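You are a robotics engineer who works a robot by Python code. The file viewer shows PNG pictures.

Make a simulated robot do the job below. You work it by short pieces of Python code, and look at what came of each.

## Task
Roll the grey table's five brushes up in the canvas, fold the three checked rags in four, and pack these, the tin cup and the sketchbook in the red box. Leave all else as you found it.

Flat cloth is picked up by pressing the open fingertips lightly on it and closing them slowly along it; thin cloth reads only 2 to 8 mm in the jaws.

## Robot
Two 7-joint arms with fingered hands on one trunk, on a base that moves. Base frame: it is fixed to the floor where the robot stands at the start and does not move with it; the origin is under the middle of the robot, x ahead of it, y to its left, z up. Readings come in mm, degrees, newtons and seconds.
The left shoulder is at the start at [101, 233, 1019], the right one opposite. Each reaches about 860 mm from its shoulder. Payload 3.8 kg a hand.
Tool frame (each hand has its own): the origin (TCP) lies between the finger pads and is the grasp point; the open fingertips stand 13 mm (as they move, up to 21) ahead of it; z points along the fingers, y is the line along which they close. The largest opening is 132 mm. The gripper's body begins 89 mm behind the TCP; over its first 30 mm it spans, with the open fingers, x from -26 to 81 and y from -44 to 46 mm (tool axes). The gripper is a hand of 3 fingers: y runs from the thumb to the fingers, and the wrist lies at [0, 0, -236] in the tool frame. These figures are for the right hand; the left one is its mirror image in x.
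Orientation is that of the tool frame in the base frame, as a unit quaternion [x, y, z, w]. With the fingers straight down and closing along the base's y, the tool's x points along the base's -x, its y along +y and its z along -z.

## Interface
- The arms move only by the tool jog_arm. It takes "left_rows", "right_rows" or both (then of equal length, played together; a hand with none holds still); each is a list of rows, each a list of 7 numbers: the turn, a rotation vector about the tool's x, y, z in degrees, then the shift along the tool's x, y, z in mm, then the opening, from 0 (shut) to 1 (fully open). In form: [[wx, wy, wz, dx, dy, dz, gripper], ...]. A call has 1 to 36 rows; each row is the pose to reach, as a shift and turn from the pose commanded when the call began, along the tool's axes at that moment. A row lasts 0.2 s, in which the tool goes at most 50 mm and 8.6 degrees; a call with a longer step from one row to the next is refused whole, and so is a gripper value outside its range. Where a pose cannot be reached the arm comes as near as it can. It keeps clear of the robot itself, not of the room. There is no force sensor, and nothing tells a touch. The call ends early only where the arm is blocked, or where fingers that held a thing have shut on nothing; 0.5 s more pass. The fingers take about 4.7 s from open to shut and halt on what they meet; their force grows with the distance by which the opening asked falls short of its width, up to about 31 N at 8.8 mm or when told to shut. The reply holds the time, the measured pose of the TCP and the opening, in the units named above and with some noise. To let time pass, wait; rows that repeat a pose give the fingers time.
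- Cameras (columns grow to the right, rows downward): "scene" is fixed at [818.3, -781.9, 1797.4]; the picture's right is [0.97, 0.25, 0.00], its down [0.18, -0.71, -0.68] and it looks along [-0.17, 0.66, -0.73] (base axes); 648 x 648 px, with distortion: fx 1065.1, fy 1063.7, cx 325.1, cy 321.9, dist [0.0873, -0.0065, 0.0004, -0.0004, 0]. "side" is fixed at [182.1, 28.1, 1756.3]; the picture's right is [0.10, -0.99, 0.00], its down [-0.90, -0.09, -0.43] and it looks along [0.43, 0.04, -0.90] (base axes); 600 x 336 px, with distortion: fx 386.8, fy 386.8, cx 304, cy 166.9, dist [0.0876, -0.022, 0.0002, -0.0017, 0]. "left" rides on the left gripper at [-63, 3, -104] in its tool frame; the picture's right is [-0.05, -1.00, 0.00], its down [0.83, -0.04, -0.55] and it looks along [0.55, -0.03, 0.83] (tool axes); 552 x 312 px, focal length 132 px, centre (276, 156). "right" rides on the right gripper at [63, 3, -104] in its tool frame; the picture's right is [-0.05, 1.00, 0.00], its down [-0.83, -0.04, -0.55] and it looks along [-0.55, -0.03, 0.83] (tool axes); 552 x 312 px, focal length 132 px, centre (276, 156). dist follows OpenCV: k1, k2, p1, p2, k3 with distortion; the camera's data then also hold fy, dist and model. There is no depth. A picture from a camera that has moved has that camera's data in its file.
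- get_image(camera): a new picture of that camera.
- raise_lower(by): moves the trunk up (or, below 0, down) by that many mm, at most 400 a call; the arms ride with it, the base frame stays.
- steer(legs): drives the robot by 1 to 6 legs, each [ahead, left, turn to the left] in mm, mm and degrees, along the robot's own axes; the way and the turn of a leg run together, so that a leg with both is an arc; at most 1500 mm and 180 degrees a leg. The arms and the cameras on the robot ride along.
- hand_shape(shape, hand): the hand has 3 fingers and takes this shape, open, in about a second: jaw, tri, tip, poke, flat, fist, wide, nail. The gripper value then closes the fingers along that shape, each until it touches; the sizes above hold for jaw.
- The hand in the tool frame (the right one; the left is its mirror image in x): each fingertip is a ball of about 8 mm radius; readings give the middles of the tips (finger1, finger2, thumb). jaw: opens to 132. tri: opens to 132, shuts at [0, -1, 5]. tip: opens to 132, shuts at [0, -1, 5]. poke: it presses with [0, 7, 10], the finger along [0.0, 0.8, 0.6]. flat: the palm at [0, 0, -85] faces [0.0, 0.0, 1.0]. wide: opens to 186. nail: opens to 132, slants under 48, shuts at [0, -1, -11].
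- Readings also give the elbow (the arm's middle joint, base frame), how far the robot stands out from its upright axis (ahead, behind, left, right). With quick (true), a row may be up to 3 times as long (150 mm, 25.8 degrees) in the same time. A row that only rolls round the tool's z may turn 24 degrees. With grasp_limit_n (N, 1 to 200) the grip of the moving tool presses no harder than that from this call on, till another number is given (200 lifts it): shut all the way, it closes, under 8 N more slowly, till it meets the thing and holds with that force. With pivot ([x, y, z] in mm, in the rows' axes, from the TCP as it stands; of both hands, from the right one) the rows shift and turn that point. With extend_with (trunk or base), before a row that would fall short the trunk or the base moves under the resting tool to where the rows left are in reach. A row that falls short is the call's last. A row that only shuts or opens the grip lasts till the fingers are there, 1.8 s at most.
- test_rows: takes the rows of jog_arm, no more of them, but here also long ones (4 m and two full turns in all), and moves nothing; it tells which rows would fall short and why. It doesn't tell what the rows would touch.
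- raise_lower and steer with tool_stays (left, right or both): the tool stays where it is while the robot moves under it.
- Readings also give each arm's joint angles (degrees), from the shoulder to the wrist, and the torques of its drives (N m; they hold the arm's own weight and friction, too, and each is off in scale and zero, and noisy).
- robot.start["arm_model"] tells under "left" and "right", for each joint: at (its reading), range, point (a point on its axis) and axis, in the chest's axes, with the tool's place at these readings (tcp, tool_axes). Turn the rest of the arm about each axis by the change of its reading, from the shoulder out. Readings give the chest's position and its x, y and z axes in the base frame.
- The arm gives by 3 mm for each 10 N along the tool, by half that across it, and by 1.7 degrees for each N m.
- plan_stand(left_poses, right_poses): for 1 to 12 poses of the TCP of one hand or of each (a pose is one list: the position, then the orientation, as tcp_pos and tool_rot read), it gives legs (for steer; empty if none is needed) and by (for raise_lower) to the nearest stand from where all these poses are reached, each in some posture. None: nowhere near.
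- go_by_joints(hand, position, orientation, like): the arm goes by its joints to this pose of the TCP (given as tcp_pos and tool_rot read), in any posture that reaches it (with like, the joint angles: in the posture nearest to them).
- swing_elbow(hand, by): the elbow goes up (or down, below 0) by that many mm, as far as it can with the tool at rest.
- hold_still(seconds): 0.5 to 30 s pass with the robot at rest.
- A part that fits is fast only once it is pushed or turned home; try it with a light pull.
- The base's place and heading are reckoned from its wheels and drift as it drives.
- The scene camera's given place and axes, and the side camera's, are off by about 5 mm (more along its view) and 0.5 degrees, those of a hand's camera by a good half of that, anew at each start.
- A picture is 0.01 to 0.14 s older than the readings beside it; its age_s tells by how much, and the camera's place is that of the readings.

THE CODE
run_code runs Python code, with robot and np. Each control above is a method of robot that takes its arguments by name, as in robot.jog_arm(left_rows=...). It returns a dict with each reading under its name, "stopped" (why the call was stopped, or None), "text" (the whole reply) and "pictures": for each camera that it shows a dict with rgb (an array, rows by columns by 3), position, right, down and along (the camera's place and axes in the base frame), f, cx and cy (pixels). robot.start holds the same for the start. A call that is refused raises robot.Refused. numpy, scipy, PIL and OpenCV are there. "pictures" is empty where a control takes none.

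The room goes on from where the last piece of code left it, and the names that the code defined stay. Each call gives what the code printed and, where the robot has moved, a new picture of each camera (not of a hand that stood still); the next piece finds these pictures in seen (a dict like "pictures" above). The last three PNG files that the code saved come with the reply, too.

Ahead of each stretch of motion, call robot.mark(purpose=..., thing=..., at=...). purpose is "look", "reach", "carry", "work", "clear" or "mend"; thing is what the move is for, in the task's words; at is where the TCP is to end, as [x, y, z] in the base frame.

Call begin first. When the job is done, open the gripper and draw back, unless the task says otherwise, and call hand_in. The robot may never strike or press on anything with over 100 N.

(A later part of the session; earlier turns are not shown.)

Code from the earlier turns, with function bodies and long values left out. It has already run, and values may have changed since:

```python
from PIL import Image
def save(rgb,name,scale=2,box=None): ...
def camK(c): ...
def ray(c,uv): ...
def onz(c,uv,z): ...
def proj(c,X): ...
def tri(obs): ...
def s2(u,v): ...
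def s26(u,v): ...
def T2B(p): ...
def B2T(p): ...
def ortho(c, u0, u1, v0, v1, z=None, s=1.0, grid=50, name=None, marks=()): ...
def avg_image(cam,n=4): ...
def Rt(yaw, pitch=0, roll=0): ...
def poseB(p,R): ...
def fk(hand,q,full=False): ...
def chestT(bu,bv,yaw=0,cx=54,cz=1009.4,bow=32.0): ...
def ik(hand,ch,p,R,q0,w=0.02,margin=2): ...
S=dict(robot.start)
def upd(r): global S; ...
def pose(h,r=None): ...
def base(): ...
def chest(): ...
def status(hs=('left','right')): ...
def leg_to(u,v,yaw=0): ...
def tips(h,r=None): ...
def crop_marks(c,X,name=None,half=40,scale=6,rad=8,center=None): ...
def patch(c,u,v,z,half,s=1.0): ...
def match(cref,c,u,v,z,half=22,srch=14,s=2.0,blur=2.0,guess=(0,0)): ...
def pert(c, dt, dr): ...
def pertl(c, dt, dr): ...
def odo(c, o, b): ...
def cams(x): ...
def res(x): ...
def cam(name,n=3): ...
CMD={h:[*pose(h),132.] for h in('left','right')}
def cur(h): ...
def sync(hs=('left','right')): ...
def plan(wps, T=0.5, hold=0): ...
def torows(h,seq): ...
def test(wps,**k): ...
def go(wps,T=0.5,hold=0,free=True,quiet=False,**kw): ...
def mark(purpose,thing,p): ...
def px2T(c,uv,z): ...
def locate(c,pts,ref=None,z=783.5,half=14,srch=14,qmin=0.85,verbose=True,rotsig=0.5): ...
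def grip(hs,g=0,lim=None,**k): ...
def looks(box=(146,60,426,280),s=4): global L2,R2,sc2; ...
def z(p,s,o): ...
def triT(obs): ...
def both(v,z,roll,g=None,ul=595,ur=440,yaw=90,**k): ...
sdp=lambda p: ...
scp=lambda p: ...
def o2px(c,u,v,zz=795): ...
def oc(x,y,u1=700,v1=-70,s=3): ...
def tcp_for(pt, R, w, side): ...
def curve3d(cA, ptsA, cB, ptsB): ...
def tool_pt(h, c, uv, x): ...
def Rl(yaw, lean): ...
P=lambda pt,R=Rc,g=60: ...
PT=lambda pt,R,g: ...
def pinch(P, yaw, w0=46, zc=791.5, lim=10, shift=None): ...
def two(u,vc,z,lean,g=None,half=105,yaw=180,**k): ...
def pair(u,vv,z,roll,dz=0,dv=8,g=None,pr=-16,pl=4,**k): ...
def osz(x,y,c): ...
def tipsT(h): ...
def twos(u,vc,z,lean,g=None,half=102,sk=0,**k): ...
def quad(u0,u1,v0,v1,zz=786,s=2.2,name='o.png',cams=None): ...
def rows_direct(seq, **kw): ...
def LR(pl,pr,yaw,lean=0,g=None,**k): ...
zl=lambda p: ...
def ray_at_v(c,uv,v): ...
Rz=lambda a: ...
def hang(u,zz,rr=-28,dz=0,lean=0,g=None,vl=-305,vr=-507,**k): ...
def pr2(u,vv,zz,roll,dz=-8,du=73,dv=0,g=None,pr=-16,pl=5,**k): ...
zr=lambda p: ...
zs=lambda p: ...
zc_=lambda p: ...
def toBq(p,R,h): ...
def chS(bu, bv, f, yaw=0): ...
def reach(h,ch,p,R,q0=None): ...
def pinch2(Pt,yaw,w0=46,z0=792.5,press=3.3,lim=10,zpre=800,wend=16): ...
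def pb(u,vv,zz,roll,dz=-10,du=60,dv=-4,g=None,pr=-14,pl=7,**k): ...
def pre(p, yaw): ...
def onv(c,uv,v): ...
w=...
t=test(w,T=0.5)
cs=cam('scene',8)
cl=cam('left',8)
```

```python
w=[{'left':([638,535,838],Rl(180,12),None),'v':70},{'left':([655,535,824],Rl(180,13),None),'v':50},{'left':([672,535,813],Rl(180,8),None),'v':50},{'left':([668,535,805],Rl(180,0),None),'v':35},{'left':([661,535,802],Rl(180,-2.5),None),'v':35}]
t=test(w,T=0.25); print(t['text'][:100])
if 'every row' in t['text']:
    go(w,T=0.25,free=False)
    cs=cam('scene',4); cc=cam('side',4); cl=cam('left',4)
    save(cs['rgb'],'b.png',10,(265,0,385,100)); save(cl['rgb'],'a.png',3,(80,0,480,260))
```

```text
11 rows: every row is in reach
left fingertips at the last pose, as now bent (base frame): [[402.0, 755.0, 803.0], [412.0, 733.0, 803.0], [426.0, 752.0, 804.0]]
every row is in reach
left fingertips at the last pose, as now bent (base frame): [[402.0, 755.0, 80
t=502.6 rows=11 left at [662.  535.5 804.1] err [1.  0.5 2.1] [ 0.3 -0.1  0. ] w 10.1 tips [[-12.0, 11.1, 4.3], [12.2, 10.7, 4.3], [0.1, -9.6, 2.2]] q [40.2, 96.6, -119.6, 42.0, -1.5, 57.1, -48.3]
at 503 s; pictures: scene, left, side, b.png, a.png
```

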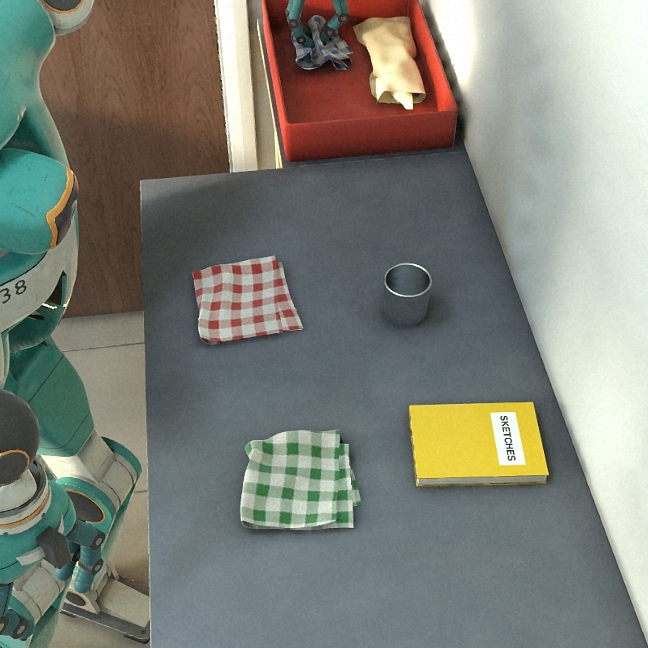

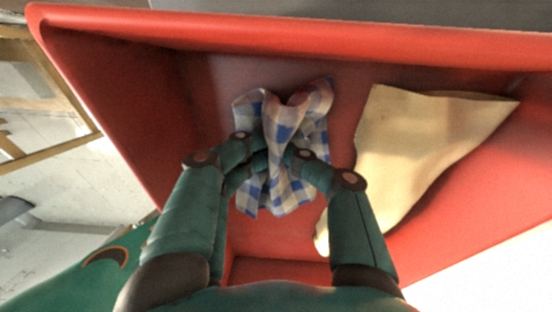

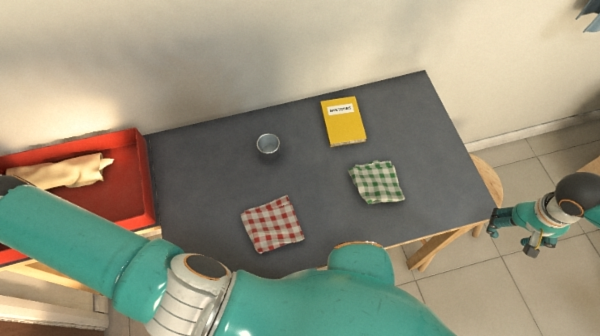

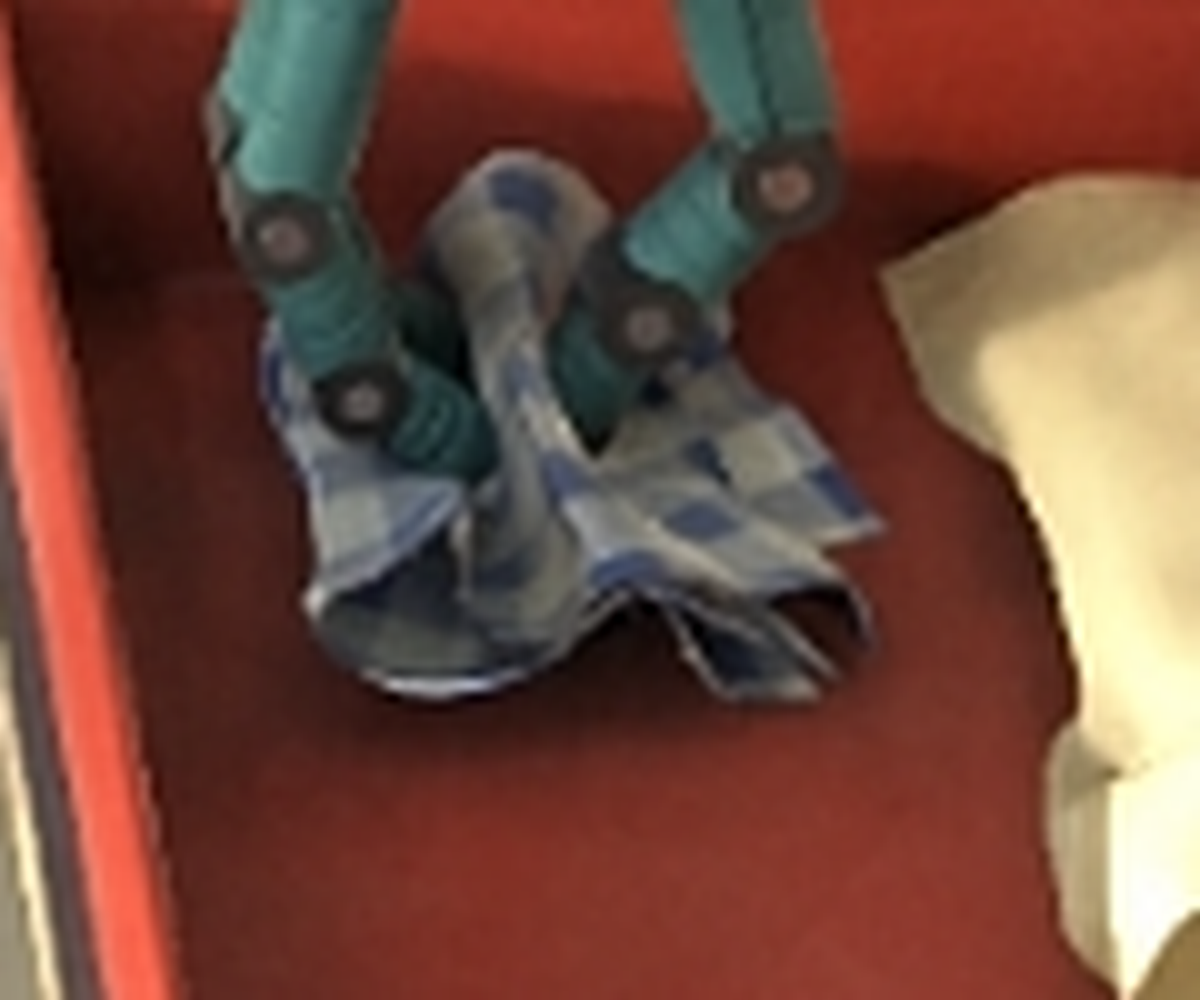

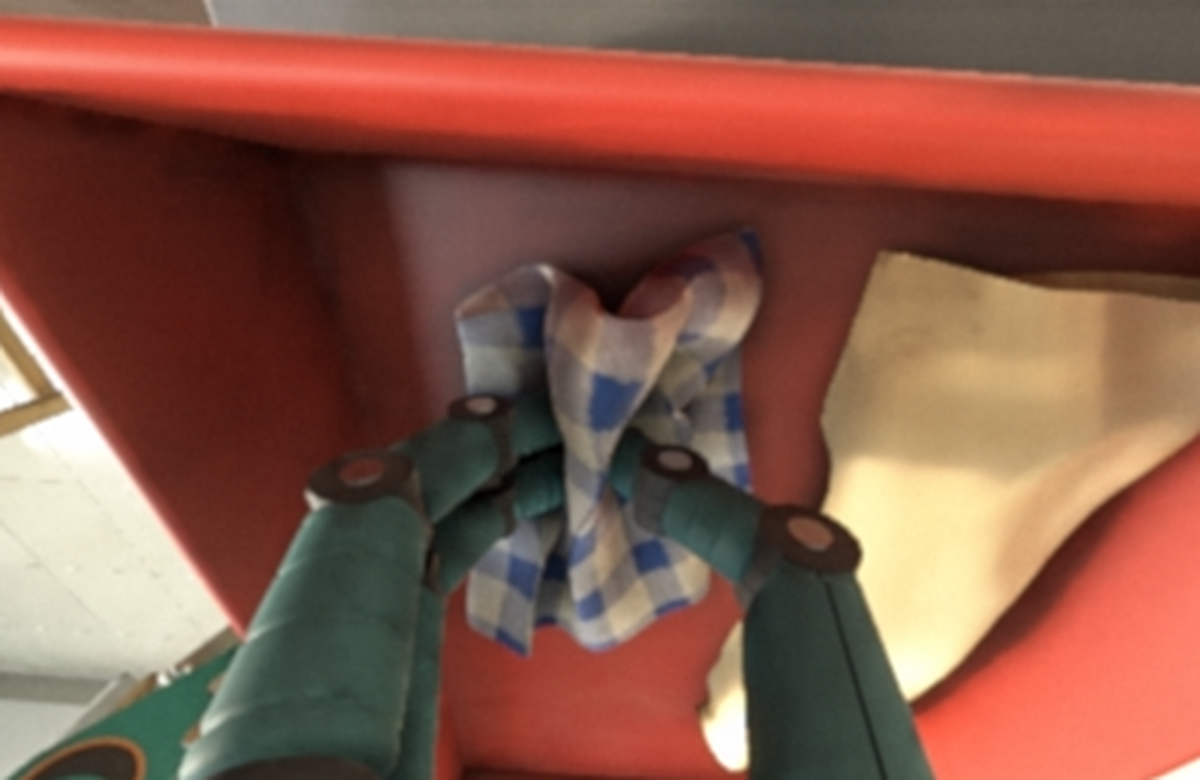

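```python
mark('work','blue rag (smooth flat)',[660,535,803])
CMD['left'][2]=S['left_grip_width']
go([{'left':([660,535,802.8],Rl(180,-1.5),60),'gv':24}],T=0.0,free=False)
cs=cam('scene',4); cl=cam('left',4)
save(cs['rgb'],'b.png',10,(265,0,385,100)); save(cl['rgb'],'a.png',3,(80,0,480,260))
```

```text
t=505.2 rows=11 left at [659.8 535.  802.9] err [-0.2 -0.   0.1] [0.2 0.1 0. ] w 60.2 tips [[-12.7, 37.7, 4.9], [11.9, 39.3, 4.9], [0.0, -39.0, 4.4]] q [40.0, 97.7, -119.3, 44.3, -0.9, 55.3, -49.1]
at 505 s; pictures: scene, left, side, b.png, a.png
```

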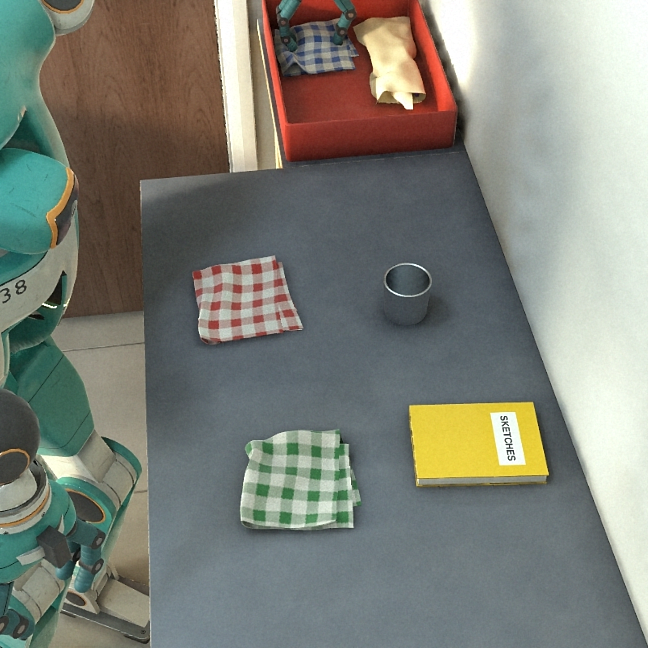

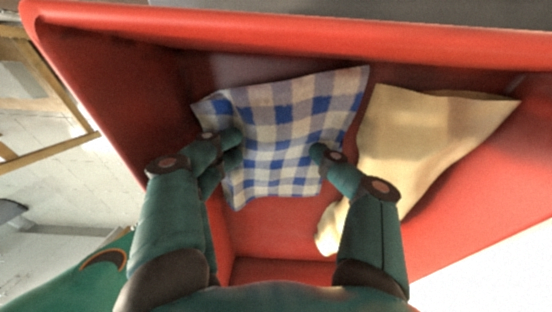

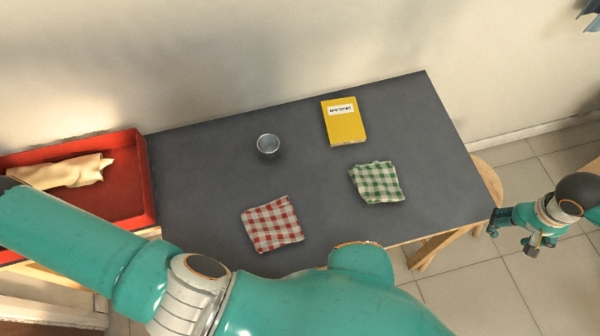

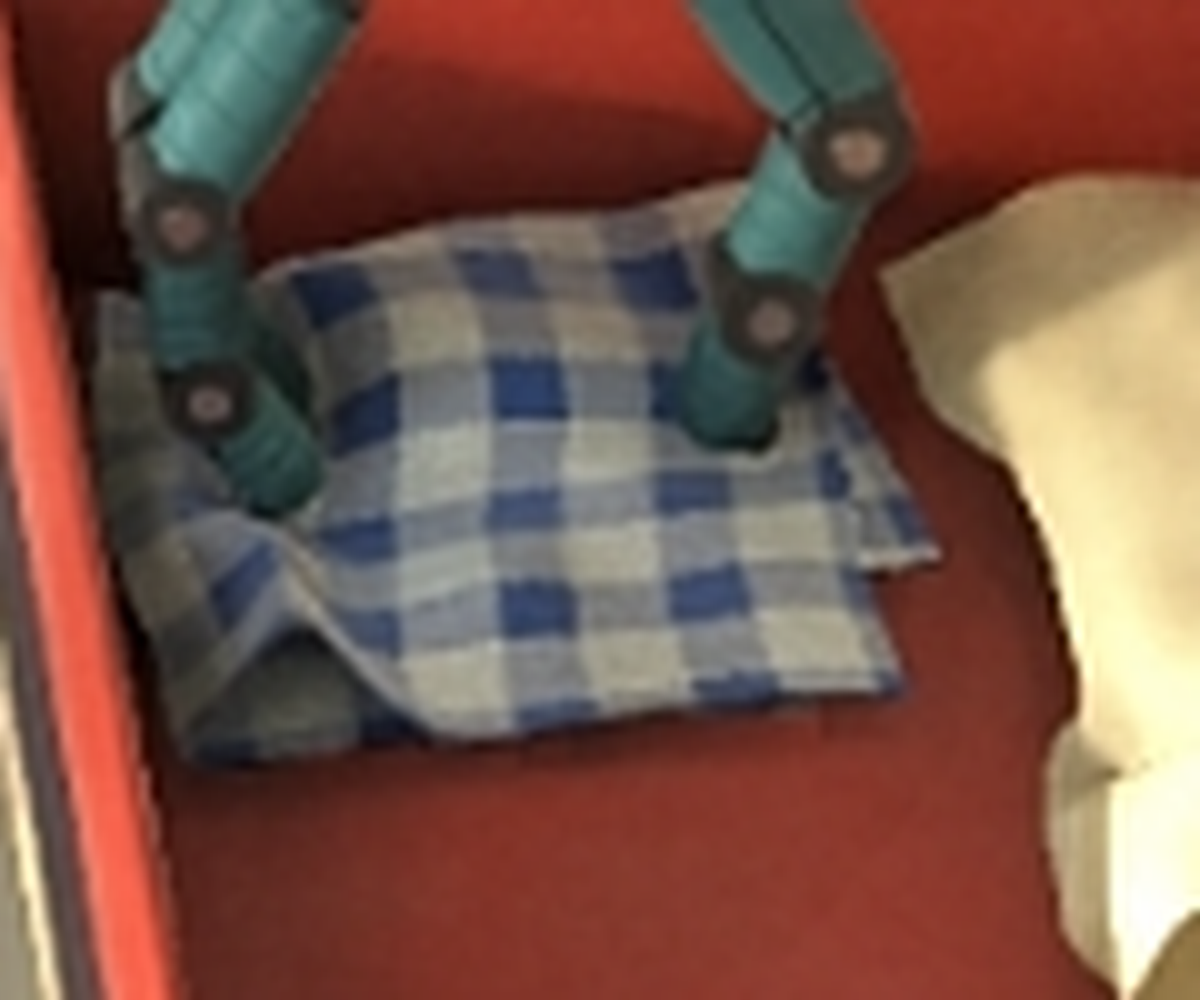

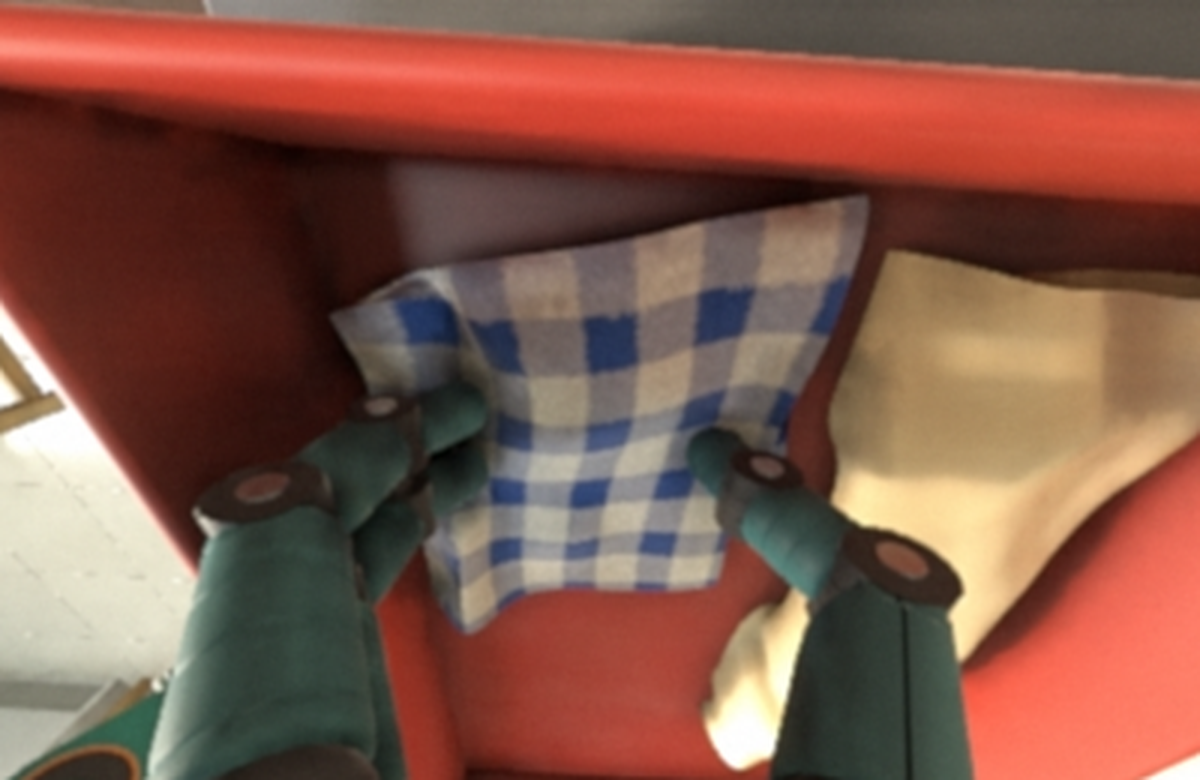

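```python
cs=cam('scene',8); cc=cam('side',8)
a=ortho(cs,390,620,-440,70,z=790,s=2.6,grid=20); b=ortho(cc,390,620,-440,70,z=790,s=2.6,grid=20)
Image.fromarray(np.vstack([a,b])).save('o.png')
a=ortho(cs,640,850,-400,-30,z=799,s=3,grid=20); b=ortho(cc,640,850,-400,-30,z=799,s=3,grid=20)
Image.fromarray(np.vstack([a,b])).save('a.png')
```

```text
at 505 s; pictures: o.png, a.png
```

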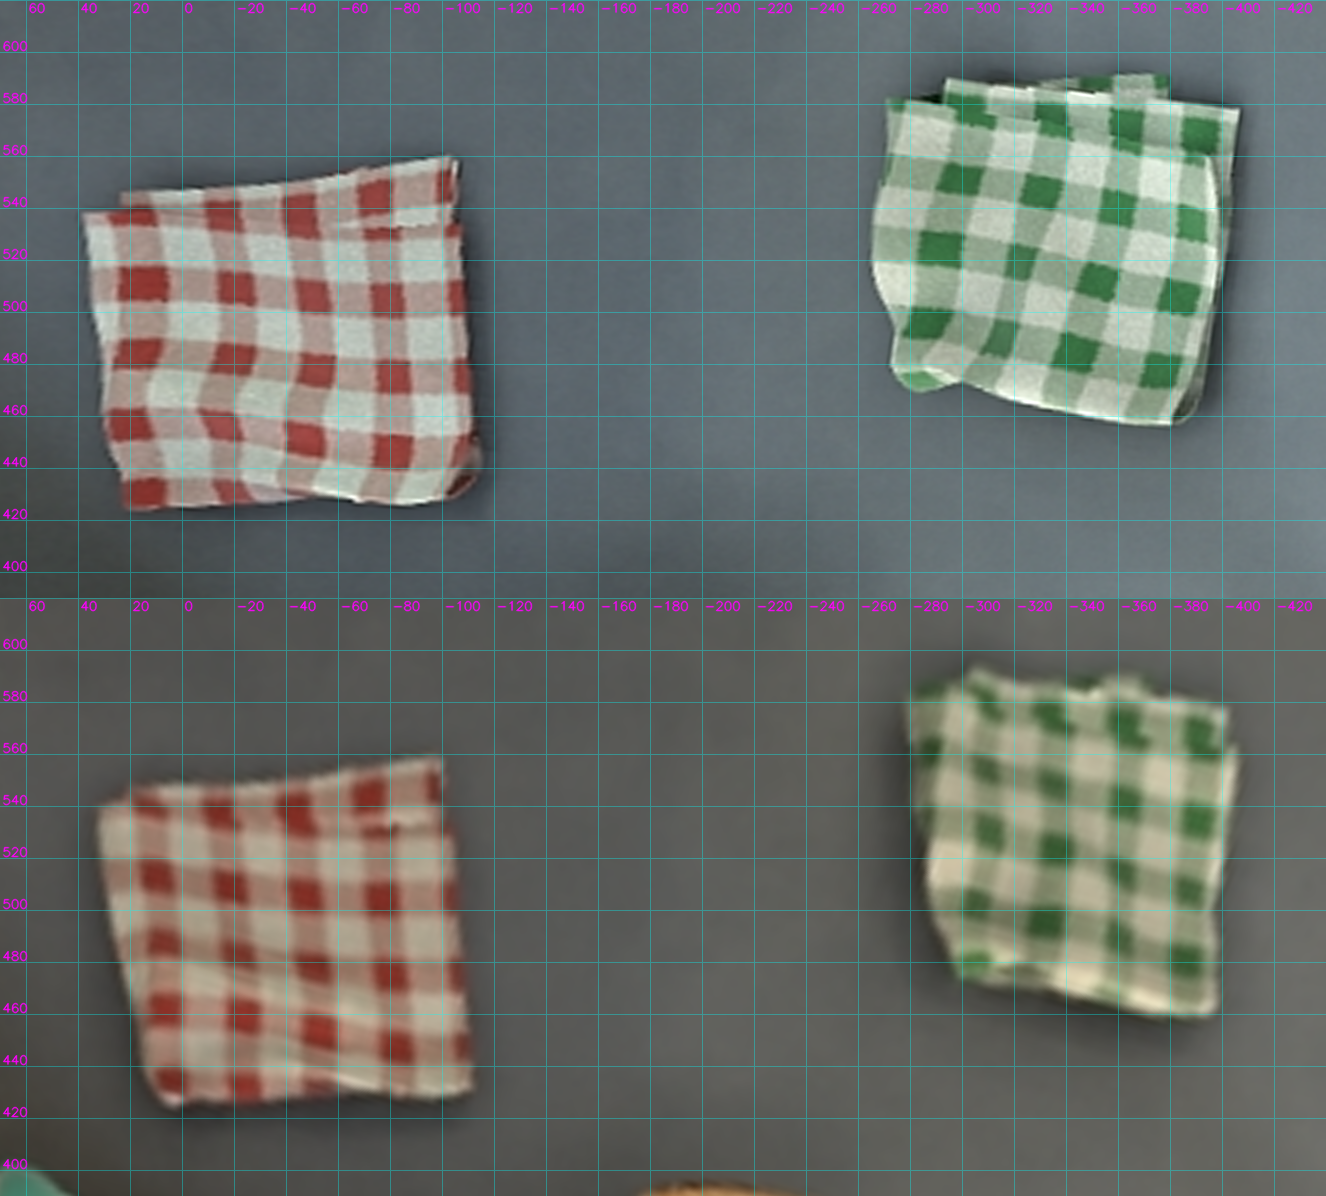

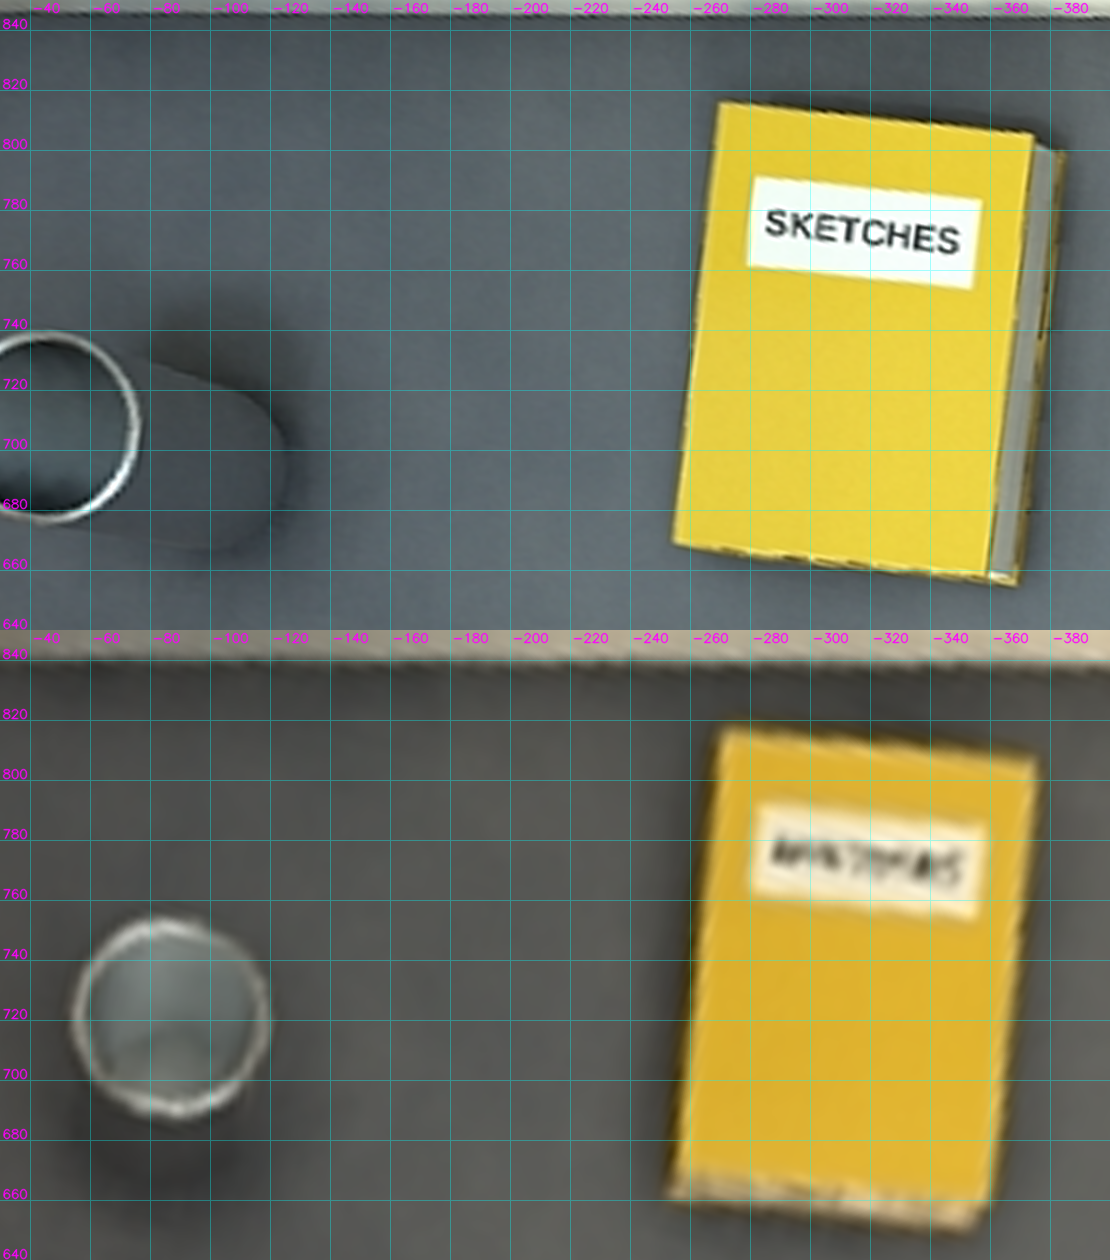

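```python
w=[{'left':([661,535,822],Rl(180,-1.5),60),'v':70},{'left':([664,515,900],Rl(175,-1.5),60),'v':180},{'left':([600,200,905],Rl(130,-1.5),58),'v':225},{'left':([500,-25,850],Rl(97,-1.5),58),'v':215},{'left':([488,-37,822],Rl(94,-1.5),58),'v':110}]
t=test(w,T=0.45); print(t['text'][:300])
if 'every row' in t['text']:
    mark('reach','red rag',[488,-37,795])
    go(w,T=0.45)
    cs=cam('scene',4); cc=cam('side',4); cl=cam('left',4)
    save(cs['rgb'],'b.png',6,(260,0,470,170))
    a=ortho(cl,390,620,-150,80,z=790,s=2.6,grid=20); b=ortho(cs,390,620,-150,80,z=790,s=2.6,grid=20)
    Image.fromarray(np.hstack([a,b])).save('o.png')
```

```text
21 rows: every row is in reach
left fingertips at the last pose, as now bent (base frame): [[466.0, 192.0, 823.0], [444.0, 183.0, 823.0], [489.0, 118.0, 822.0]]
every row is in reach
left fingertips at the last pose, as now bent (base frame): [[466.0, 192.0, 823.0], [444.0, 183.0, 823.0], [489.0, 118.0, 822.0]]
t=509.8 rows=21 left at [489.  -37.3 821.1] err [ 1.  -0.3 -0.9] [ 0.1 -0.1  0.2] w 58.5 tips [[-12.3, 36.6, 5.2], [12.0, 37.3, 5.4], [0.1, -38.0, 3.7]] q [59.8, 76.0, -74.1, 141.3, -113.7, 78.3, 28.3]
at 510 s; pictures: scene, left, side, b.png, o.png
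```

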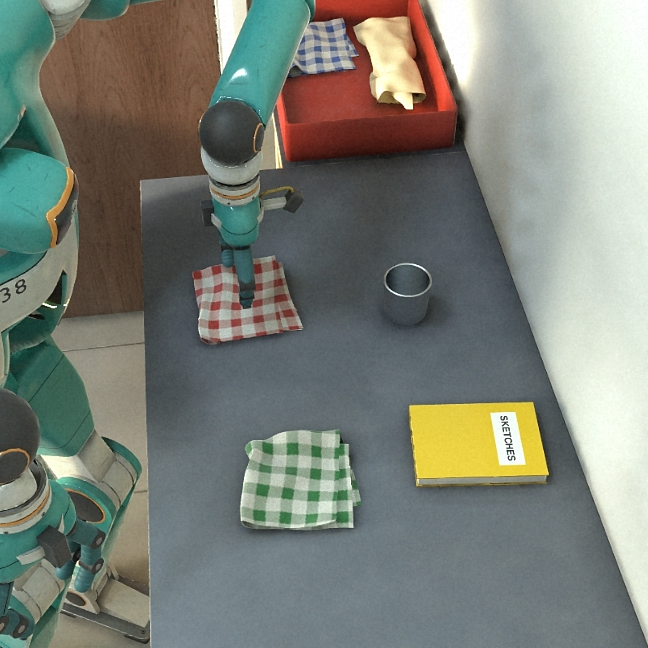

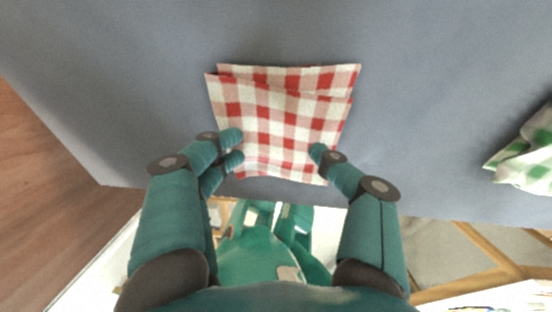

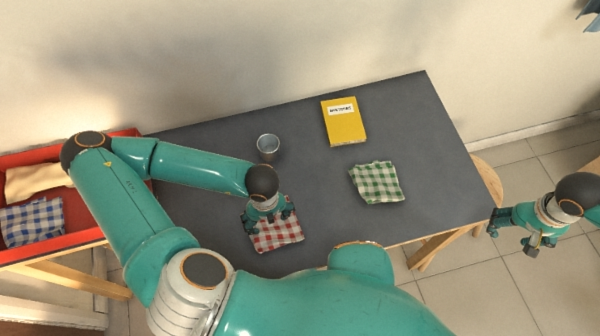

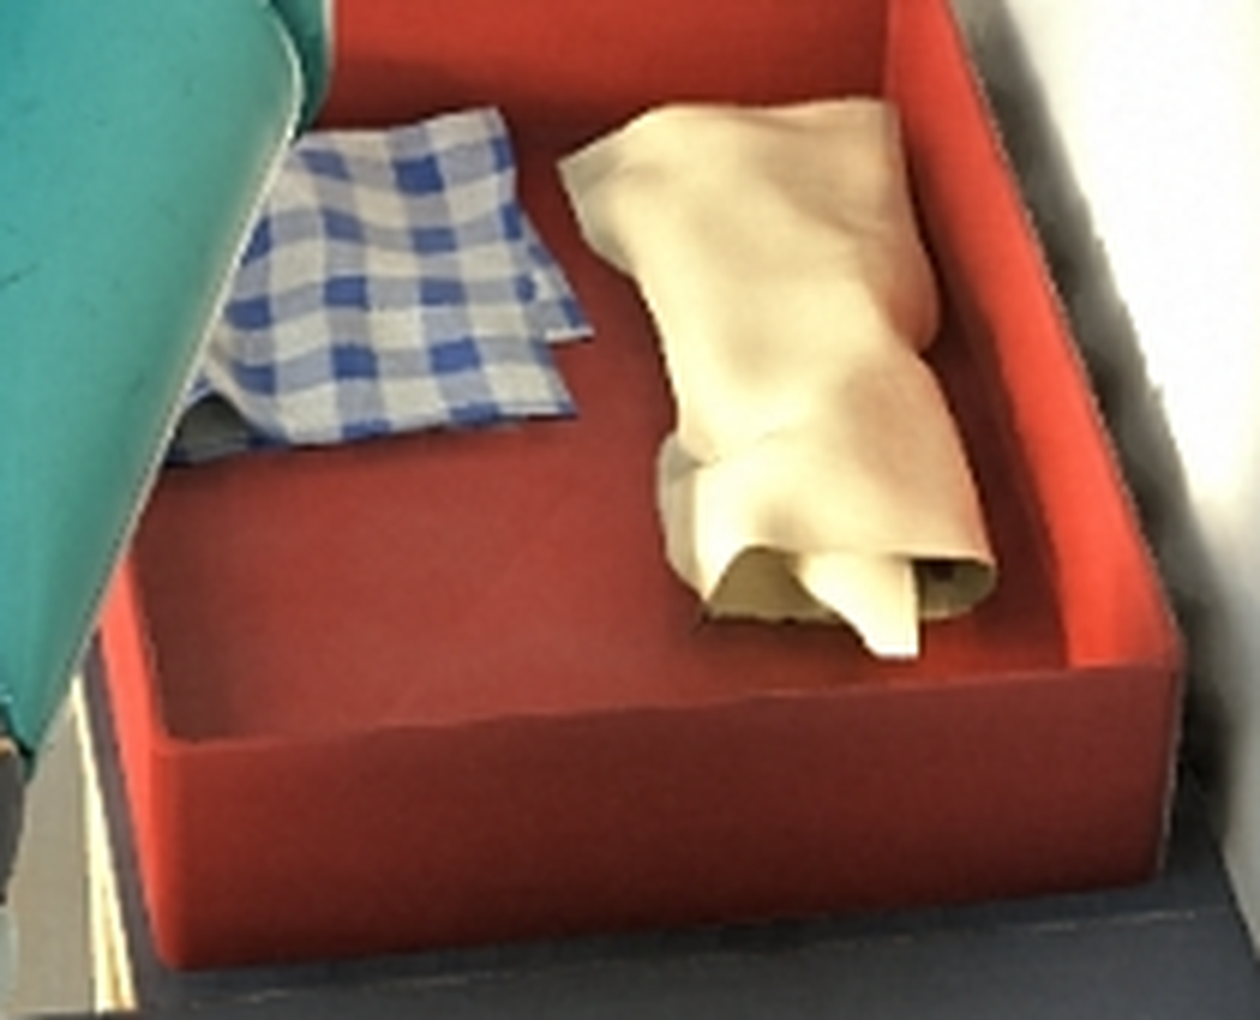

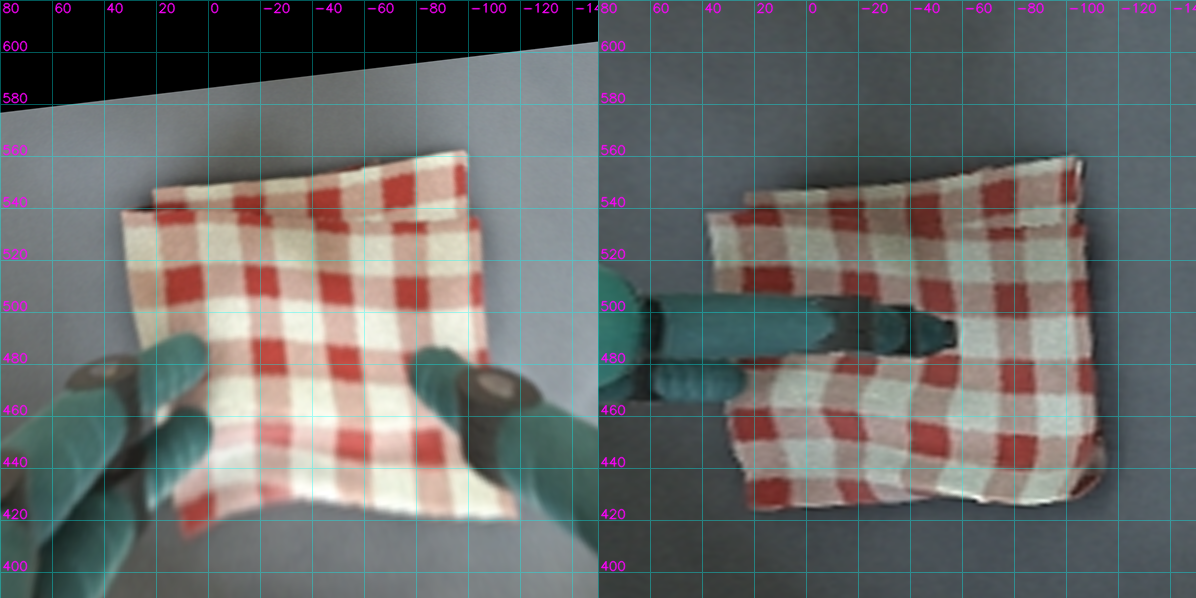

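```python
zc=pinch2({'left':(490,-37)},94,w0=58,z0=794,press=3.0,lim=12,zpre=804,wend=18)
mark('carry','red rag',[660,350,803])
go([{'left':([494,-34,822],Rl(94,-2),None),'v':60}],T=0.3)
cs=cam('scene',4); cc=cam('side',4); cl=cam('left',4)
save(cs['rgb'],'b.png',8,(170,220,330,360)); save(cl['rgb'],'a.png',4,(130,40,430,240))
```

```text
t=510.7 rows=4 left at [490.5 -38.1 795.4] err [ 0.5 -1.1  1.4] [-0.1 -0.2  0.2] w 58.3 tips [[-12.3, 36.6, 5.2], [12.0, 37.3, 5.4], [0.1, -38.0, 3.7]] q [56.9, 73.9, -75.7, 138.5, -117.9, 76.7, 27.6]
zc {'left': np.float64(792.4000000000001)}
t=513.1 rows=9 left at [491.3 -37.7 793.5] err [ 1.3 -0.7  1.1] [-0.2  0.   0.1] w 16.3 tips [[-12.1, 10.2, 3.0], [11.7, 12.0, 3.2], [-0.7, -11.1, 0.6]] q [57.6, 72.5, -76.0, 137.2, -116.6, 78.4, 27.3]
t=513.8 rows=1 left at [491.3 -37.9 793.6] err [ 1.3 -0.9  1.2] [-0.3  0.1  0.1] w 13.7 tips [[-12.1, 10.2, 3.0], [12.3, 10.6, 3.1], [0.3, -9.9, 1.0]] q [57.6, 72.5, -76.0, 137.2, -116.6, 78.4, 27.3]
t=515.1 rows=4 left at [494.2 -34.2 821.9] err [ 0.2 -0.2 -0.1] [-0.1 -0.1  0.1] w 8.7 tips [[-12.5, 9.4, 4.2], [11.5, 10.8, 3.4], [0.4, -10.2, 1.5]] q [60.4, 76.8, -74.9, 140.4, -112.8, 77.4, 26.7]
at 515 s; pictures: scene, left, side, b.png, a.png
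```

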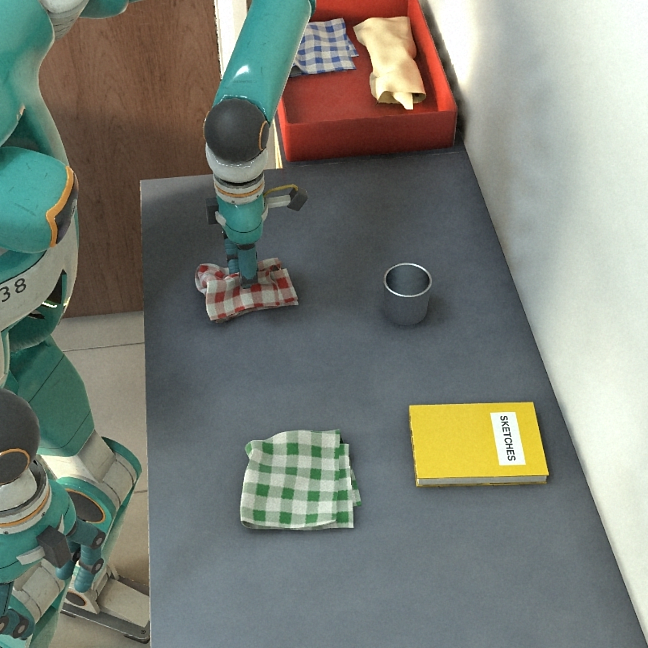

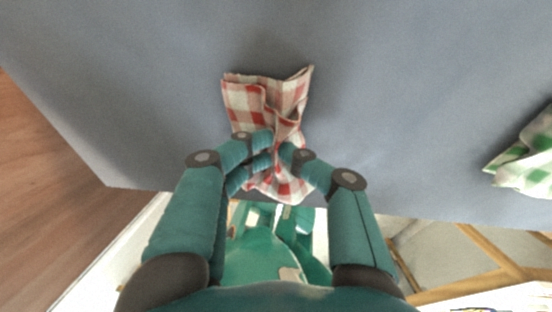

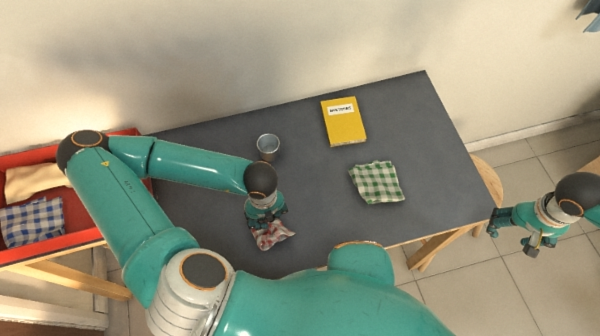

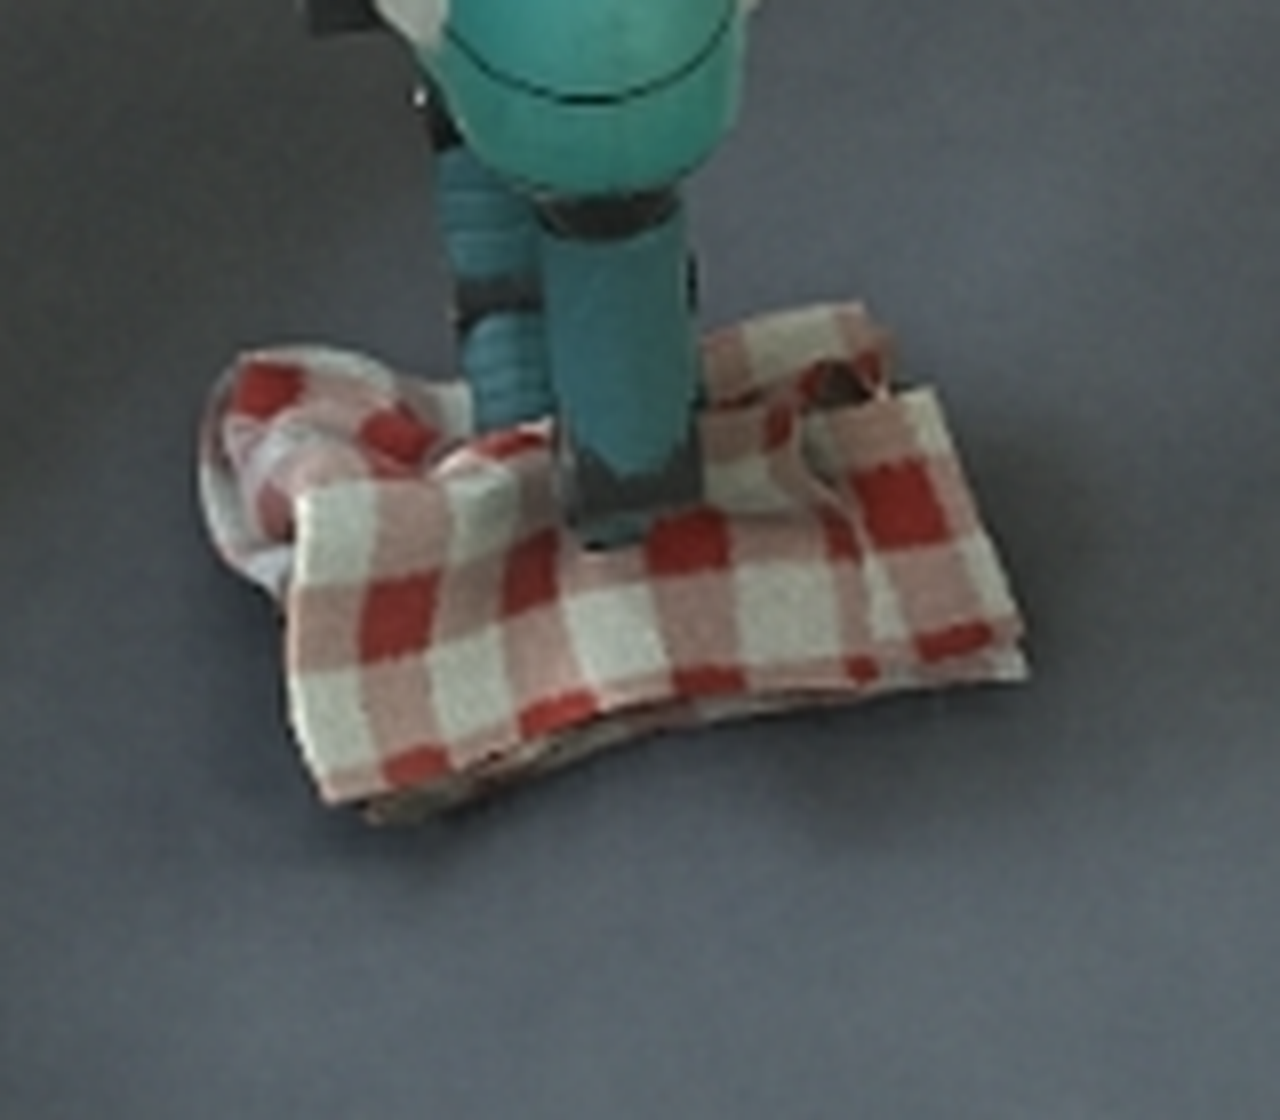

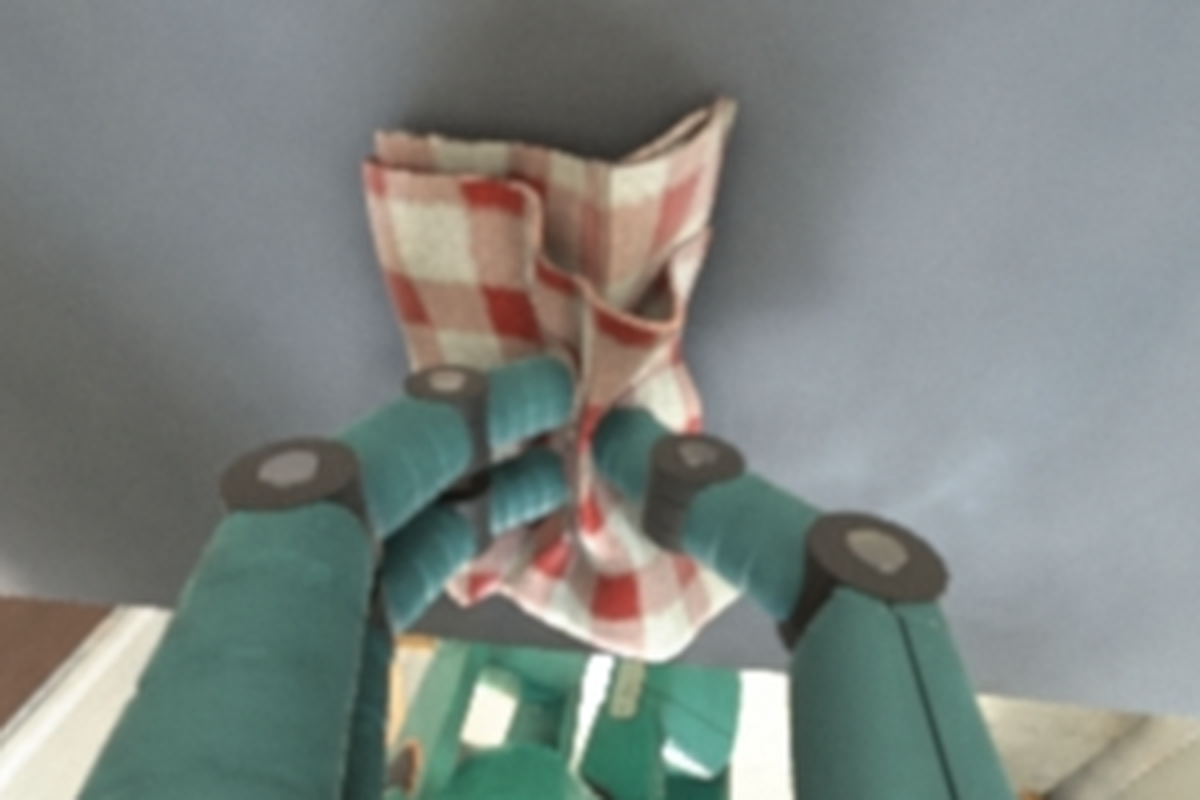

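```python
w=[{'left':([560,30,905],Rl(112,-2),None),'v':160},{'left':([630,170,930],Rl(145,-2),None),'v':200},{'left':([672,345,925],Rl(176,-2),None),'v':200},{'left':([674,352,866],Rl(180,-2),None),'v':130}]
t=test(w,T=0.5); print(t['text'][:200])
if 'every row' in t['text']:
    go(w,T=0.5)
    cs=cam('scene',6); cc=cam('side',4); cl=cam('left',6)
    save(cs['rgb'],'b.png',9,(270,20,410,160)); save(cl['rgb'],'a.png',4,(130,40,430,260))
```

```text
17 rows: every row is in reach
left fingertips at the last pose, as now bent (base frame): [[485.0, 591.0, 868.0], [493.0, 568.0, 868.0], [507.0, 587.0, 869.0]]
every row is in reach
left fingertips at the last pose, as now bent (base frame): [[485.0, 591.0, 868.0], [493.0, 568.0, 868.0], [507.0, 587.0, 869.0]]
t=519.0 rows=17 left at [675.3 352.  866. ] err [ 1.3 -0.   0. ] [-0.   0.1 -0.3] w 8.6 tips [[-12.5, 9.4, 4.2], [11.9, 9.1, 4.1], [0.4, -10.2, 1.5]] q [50.9, 117.9, -90.6, 90.7, -56.1, 50.2, 4.0]
at 519 s; pictures: scene, left, side, b.png, a.png
```

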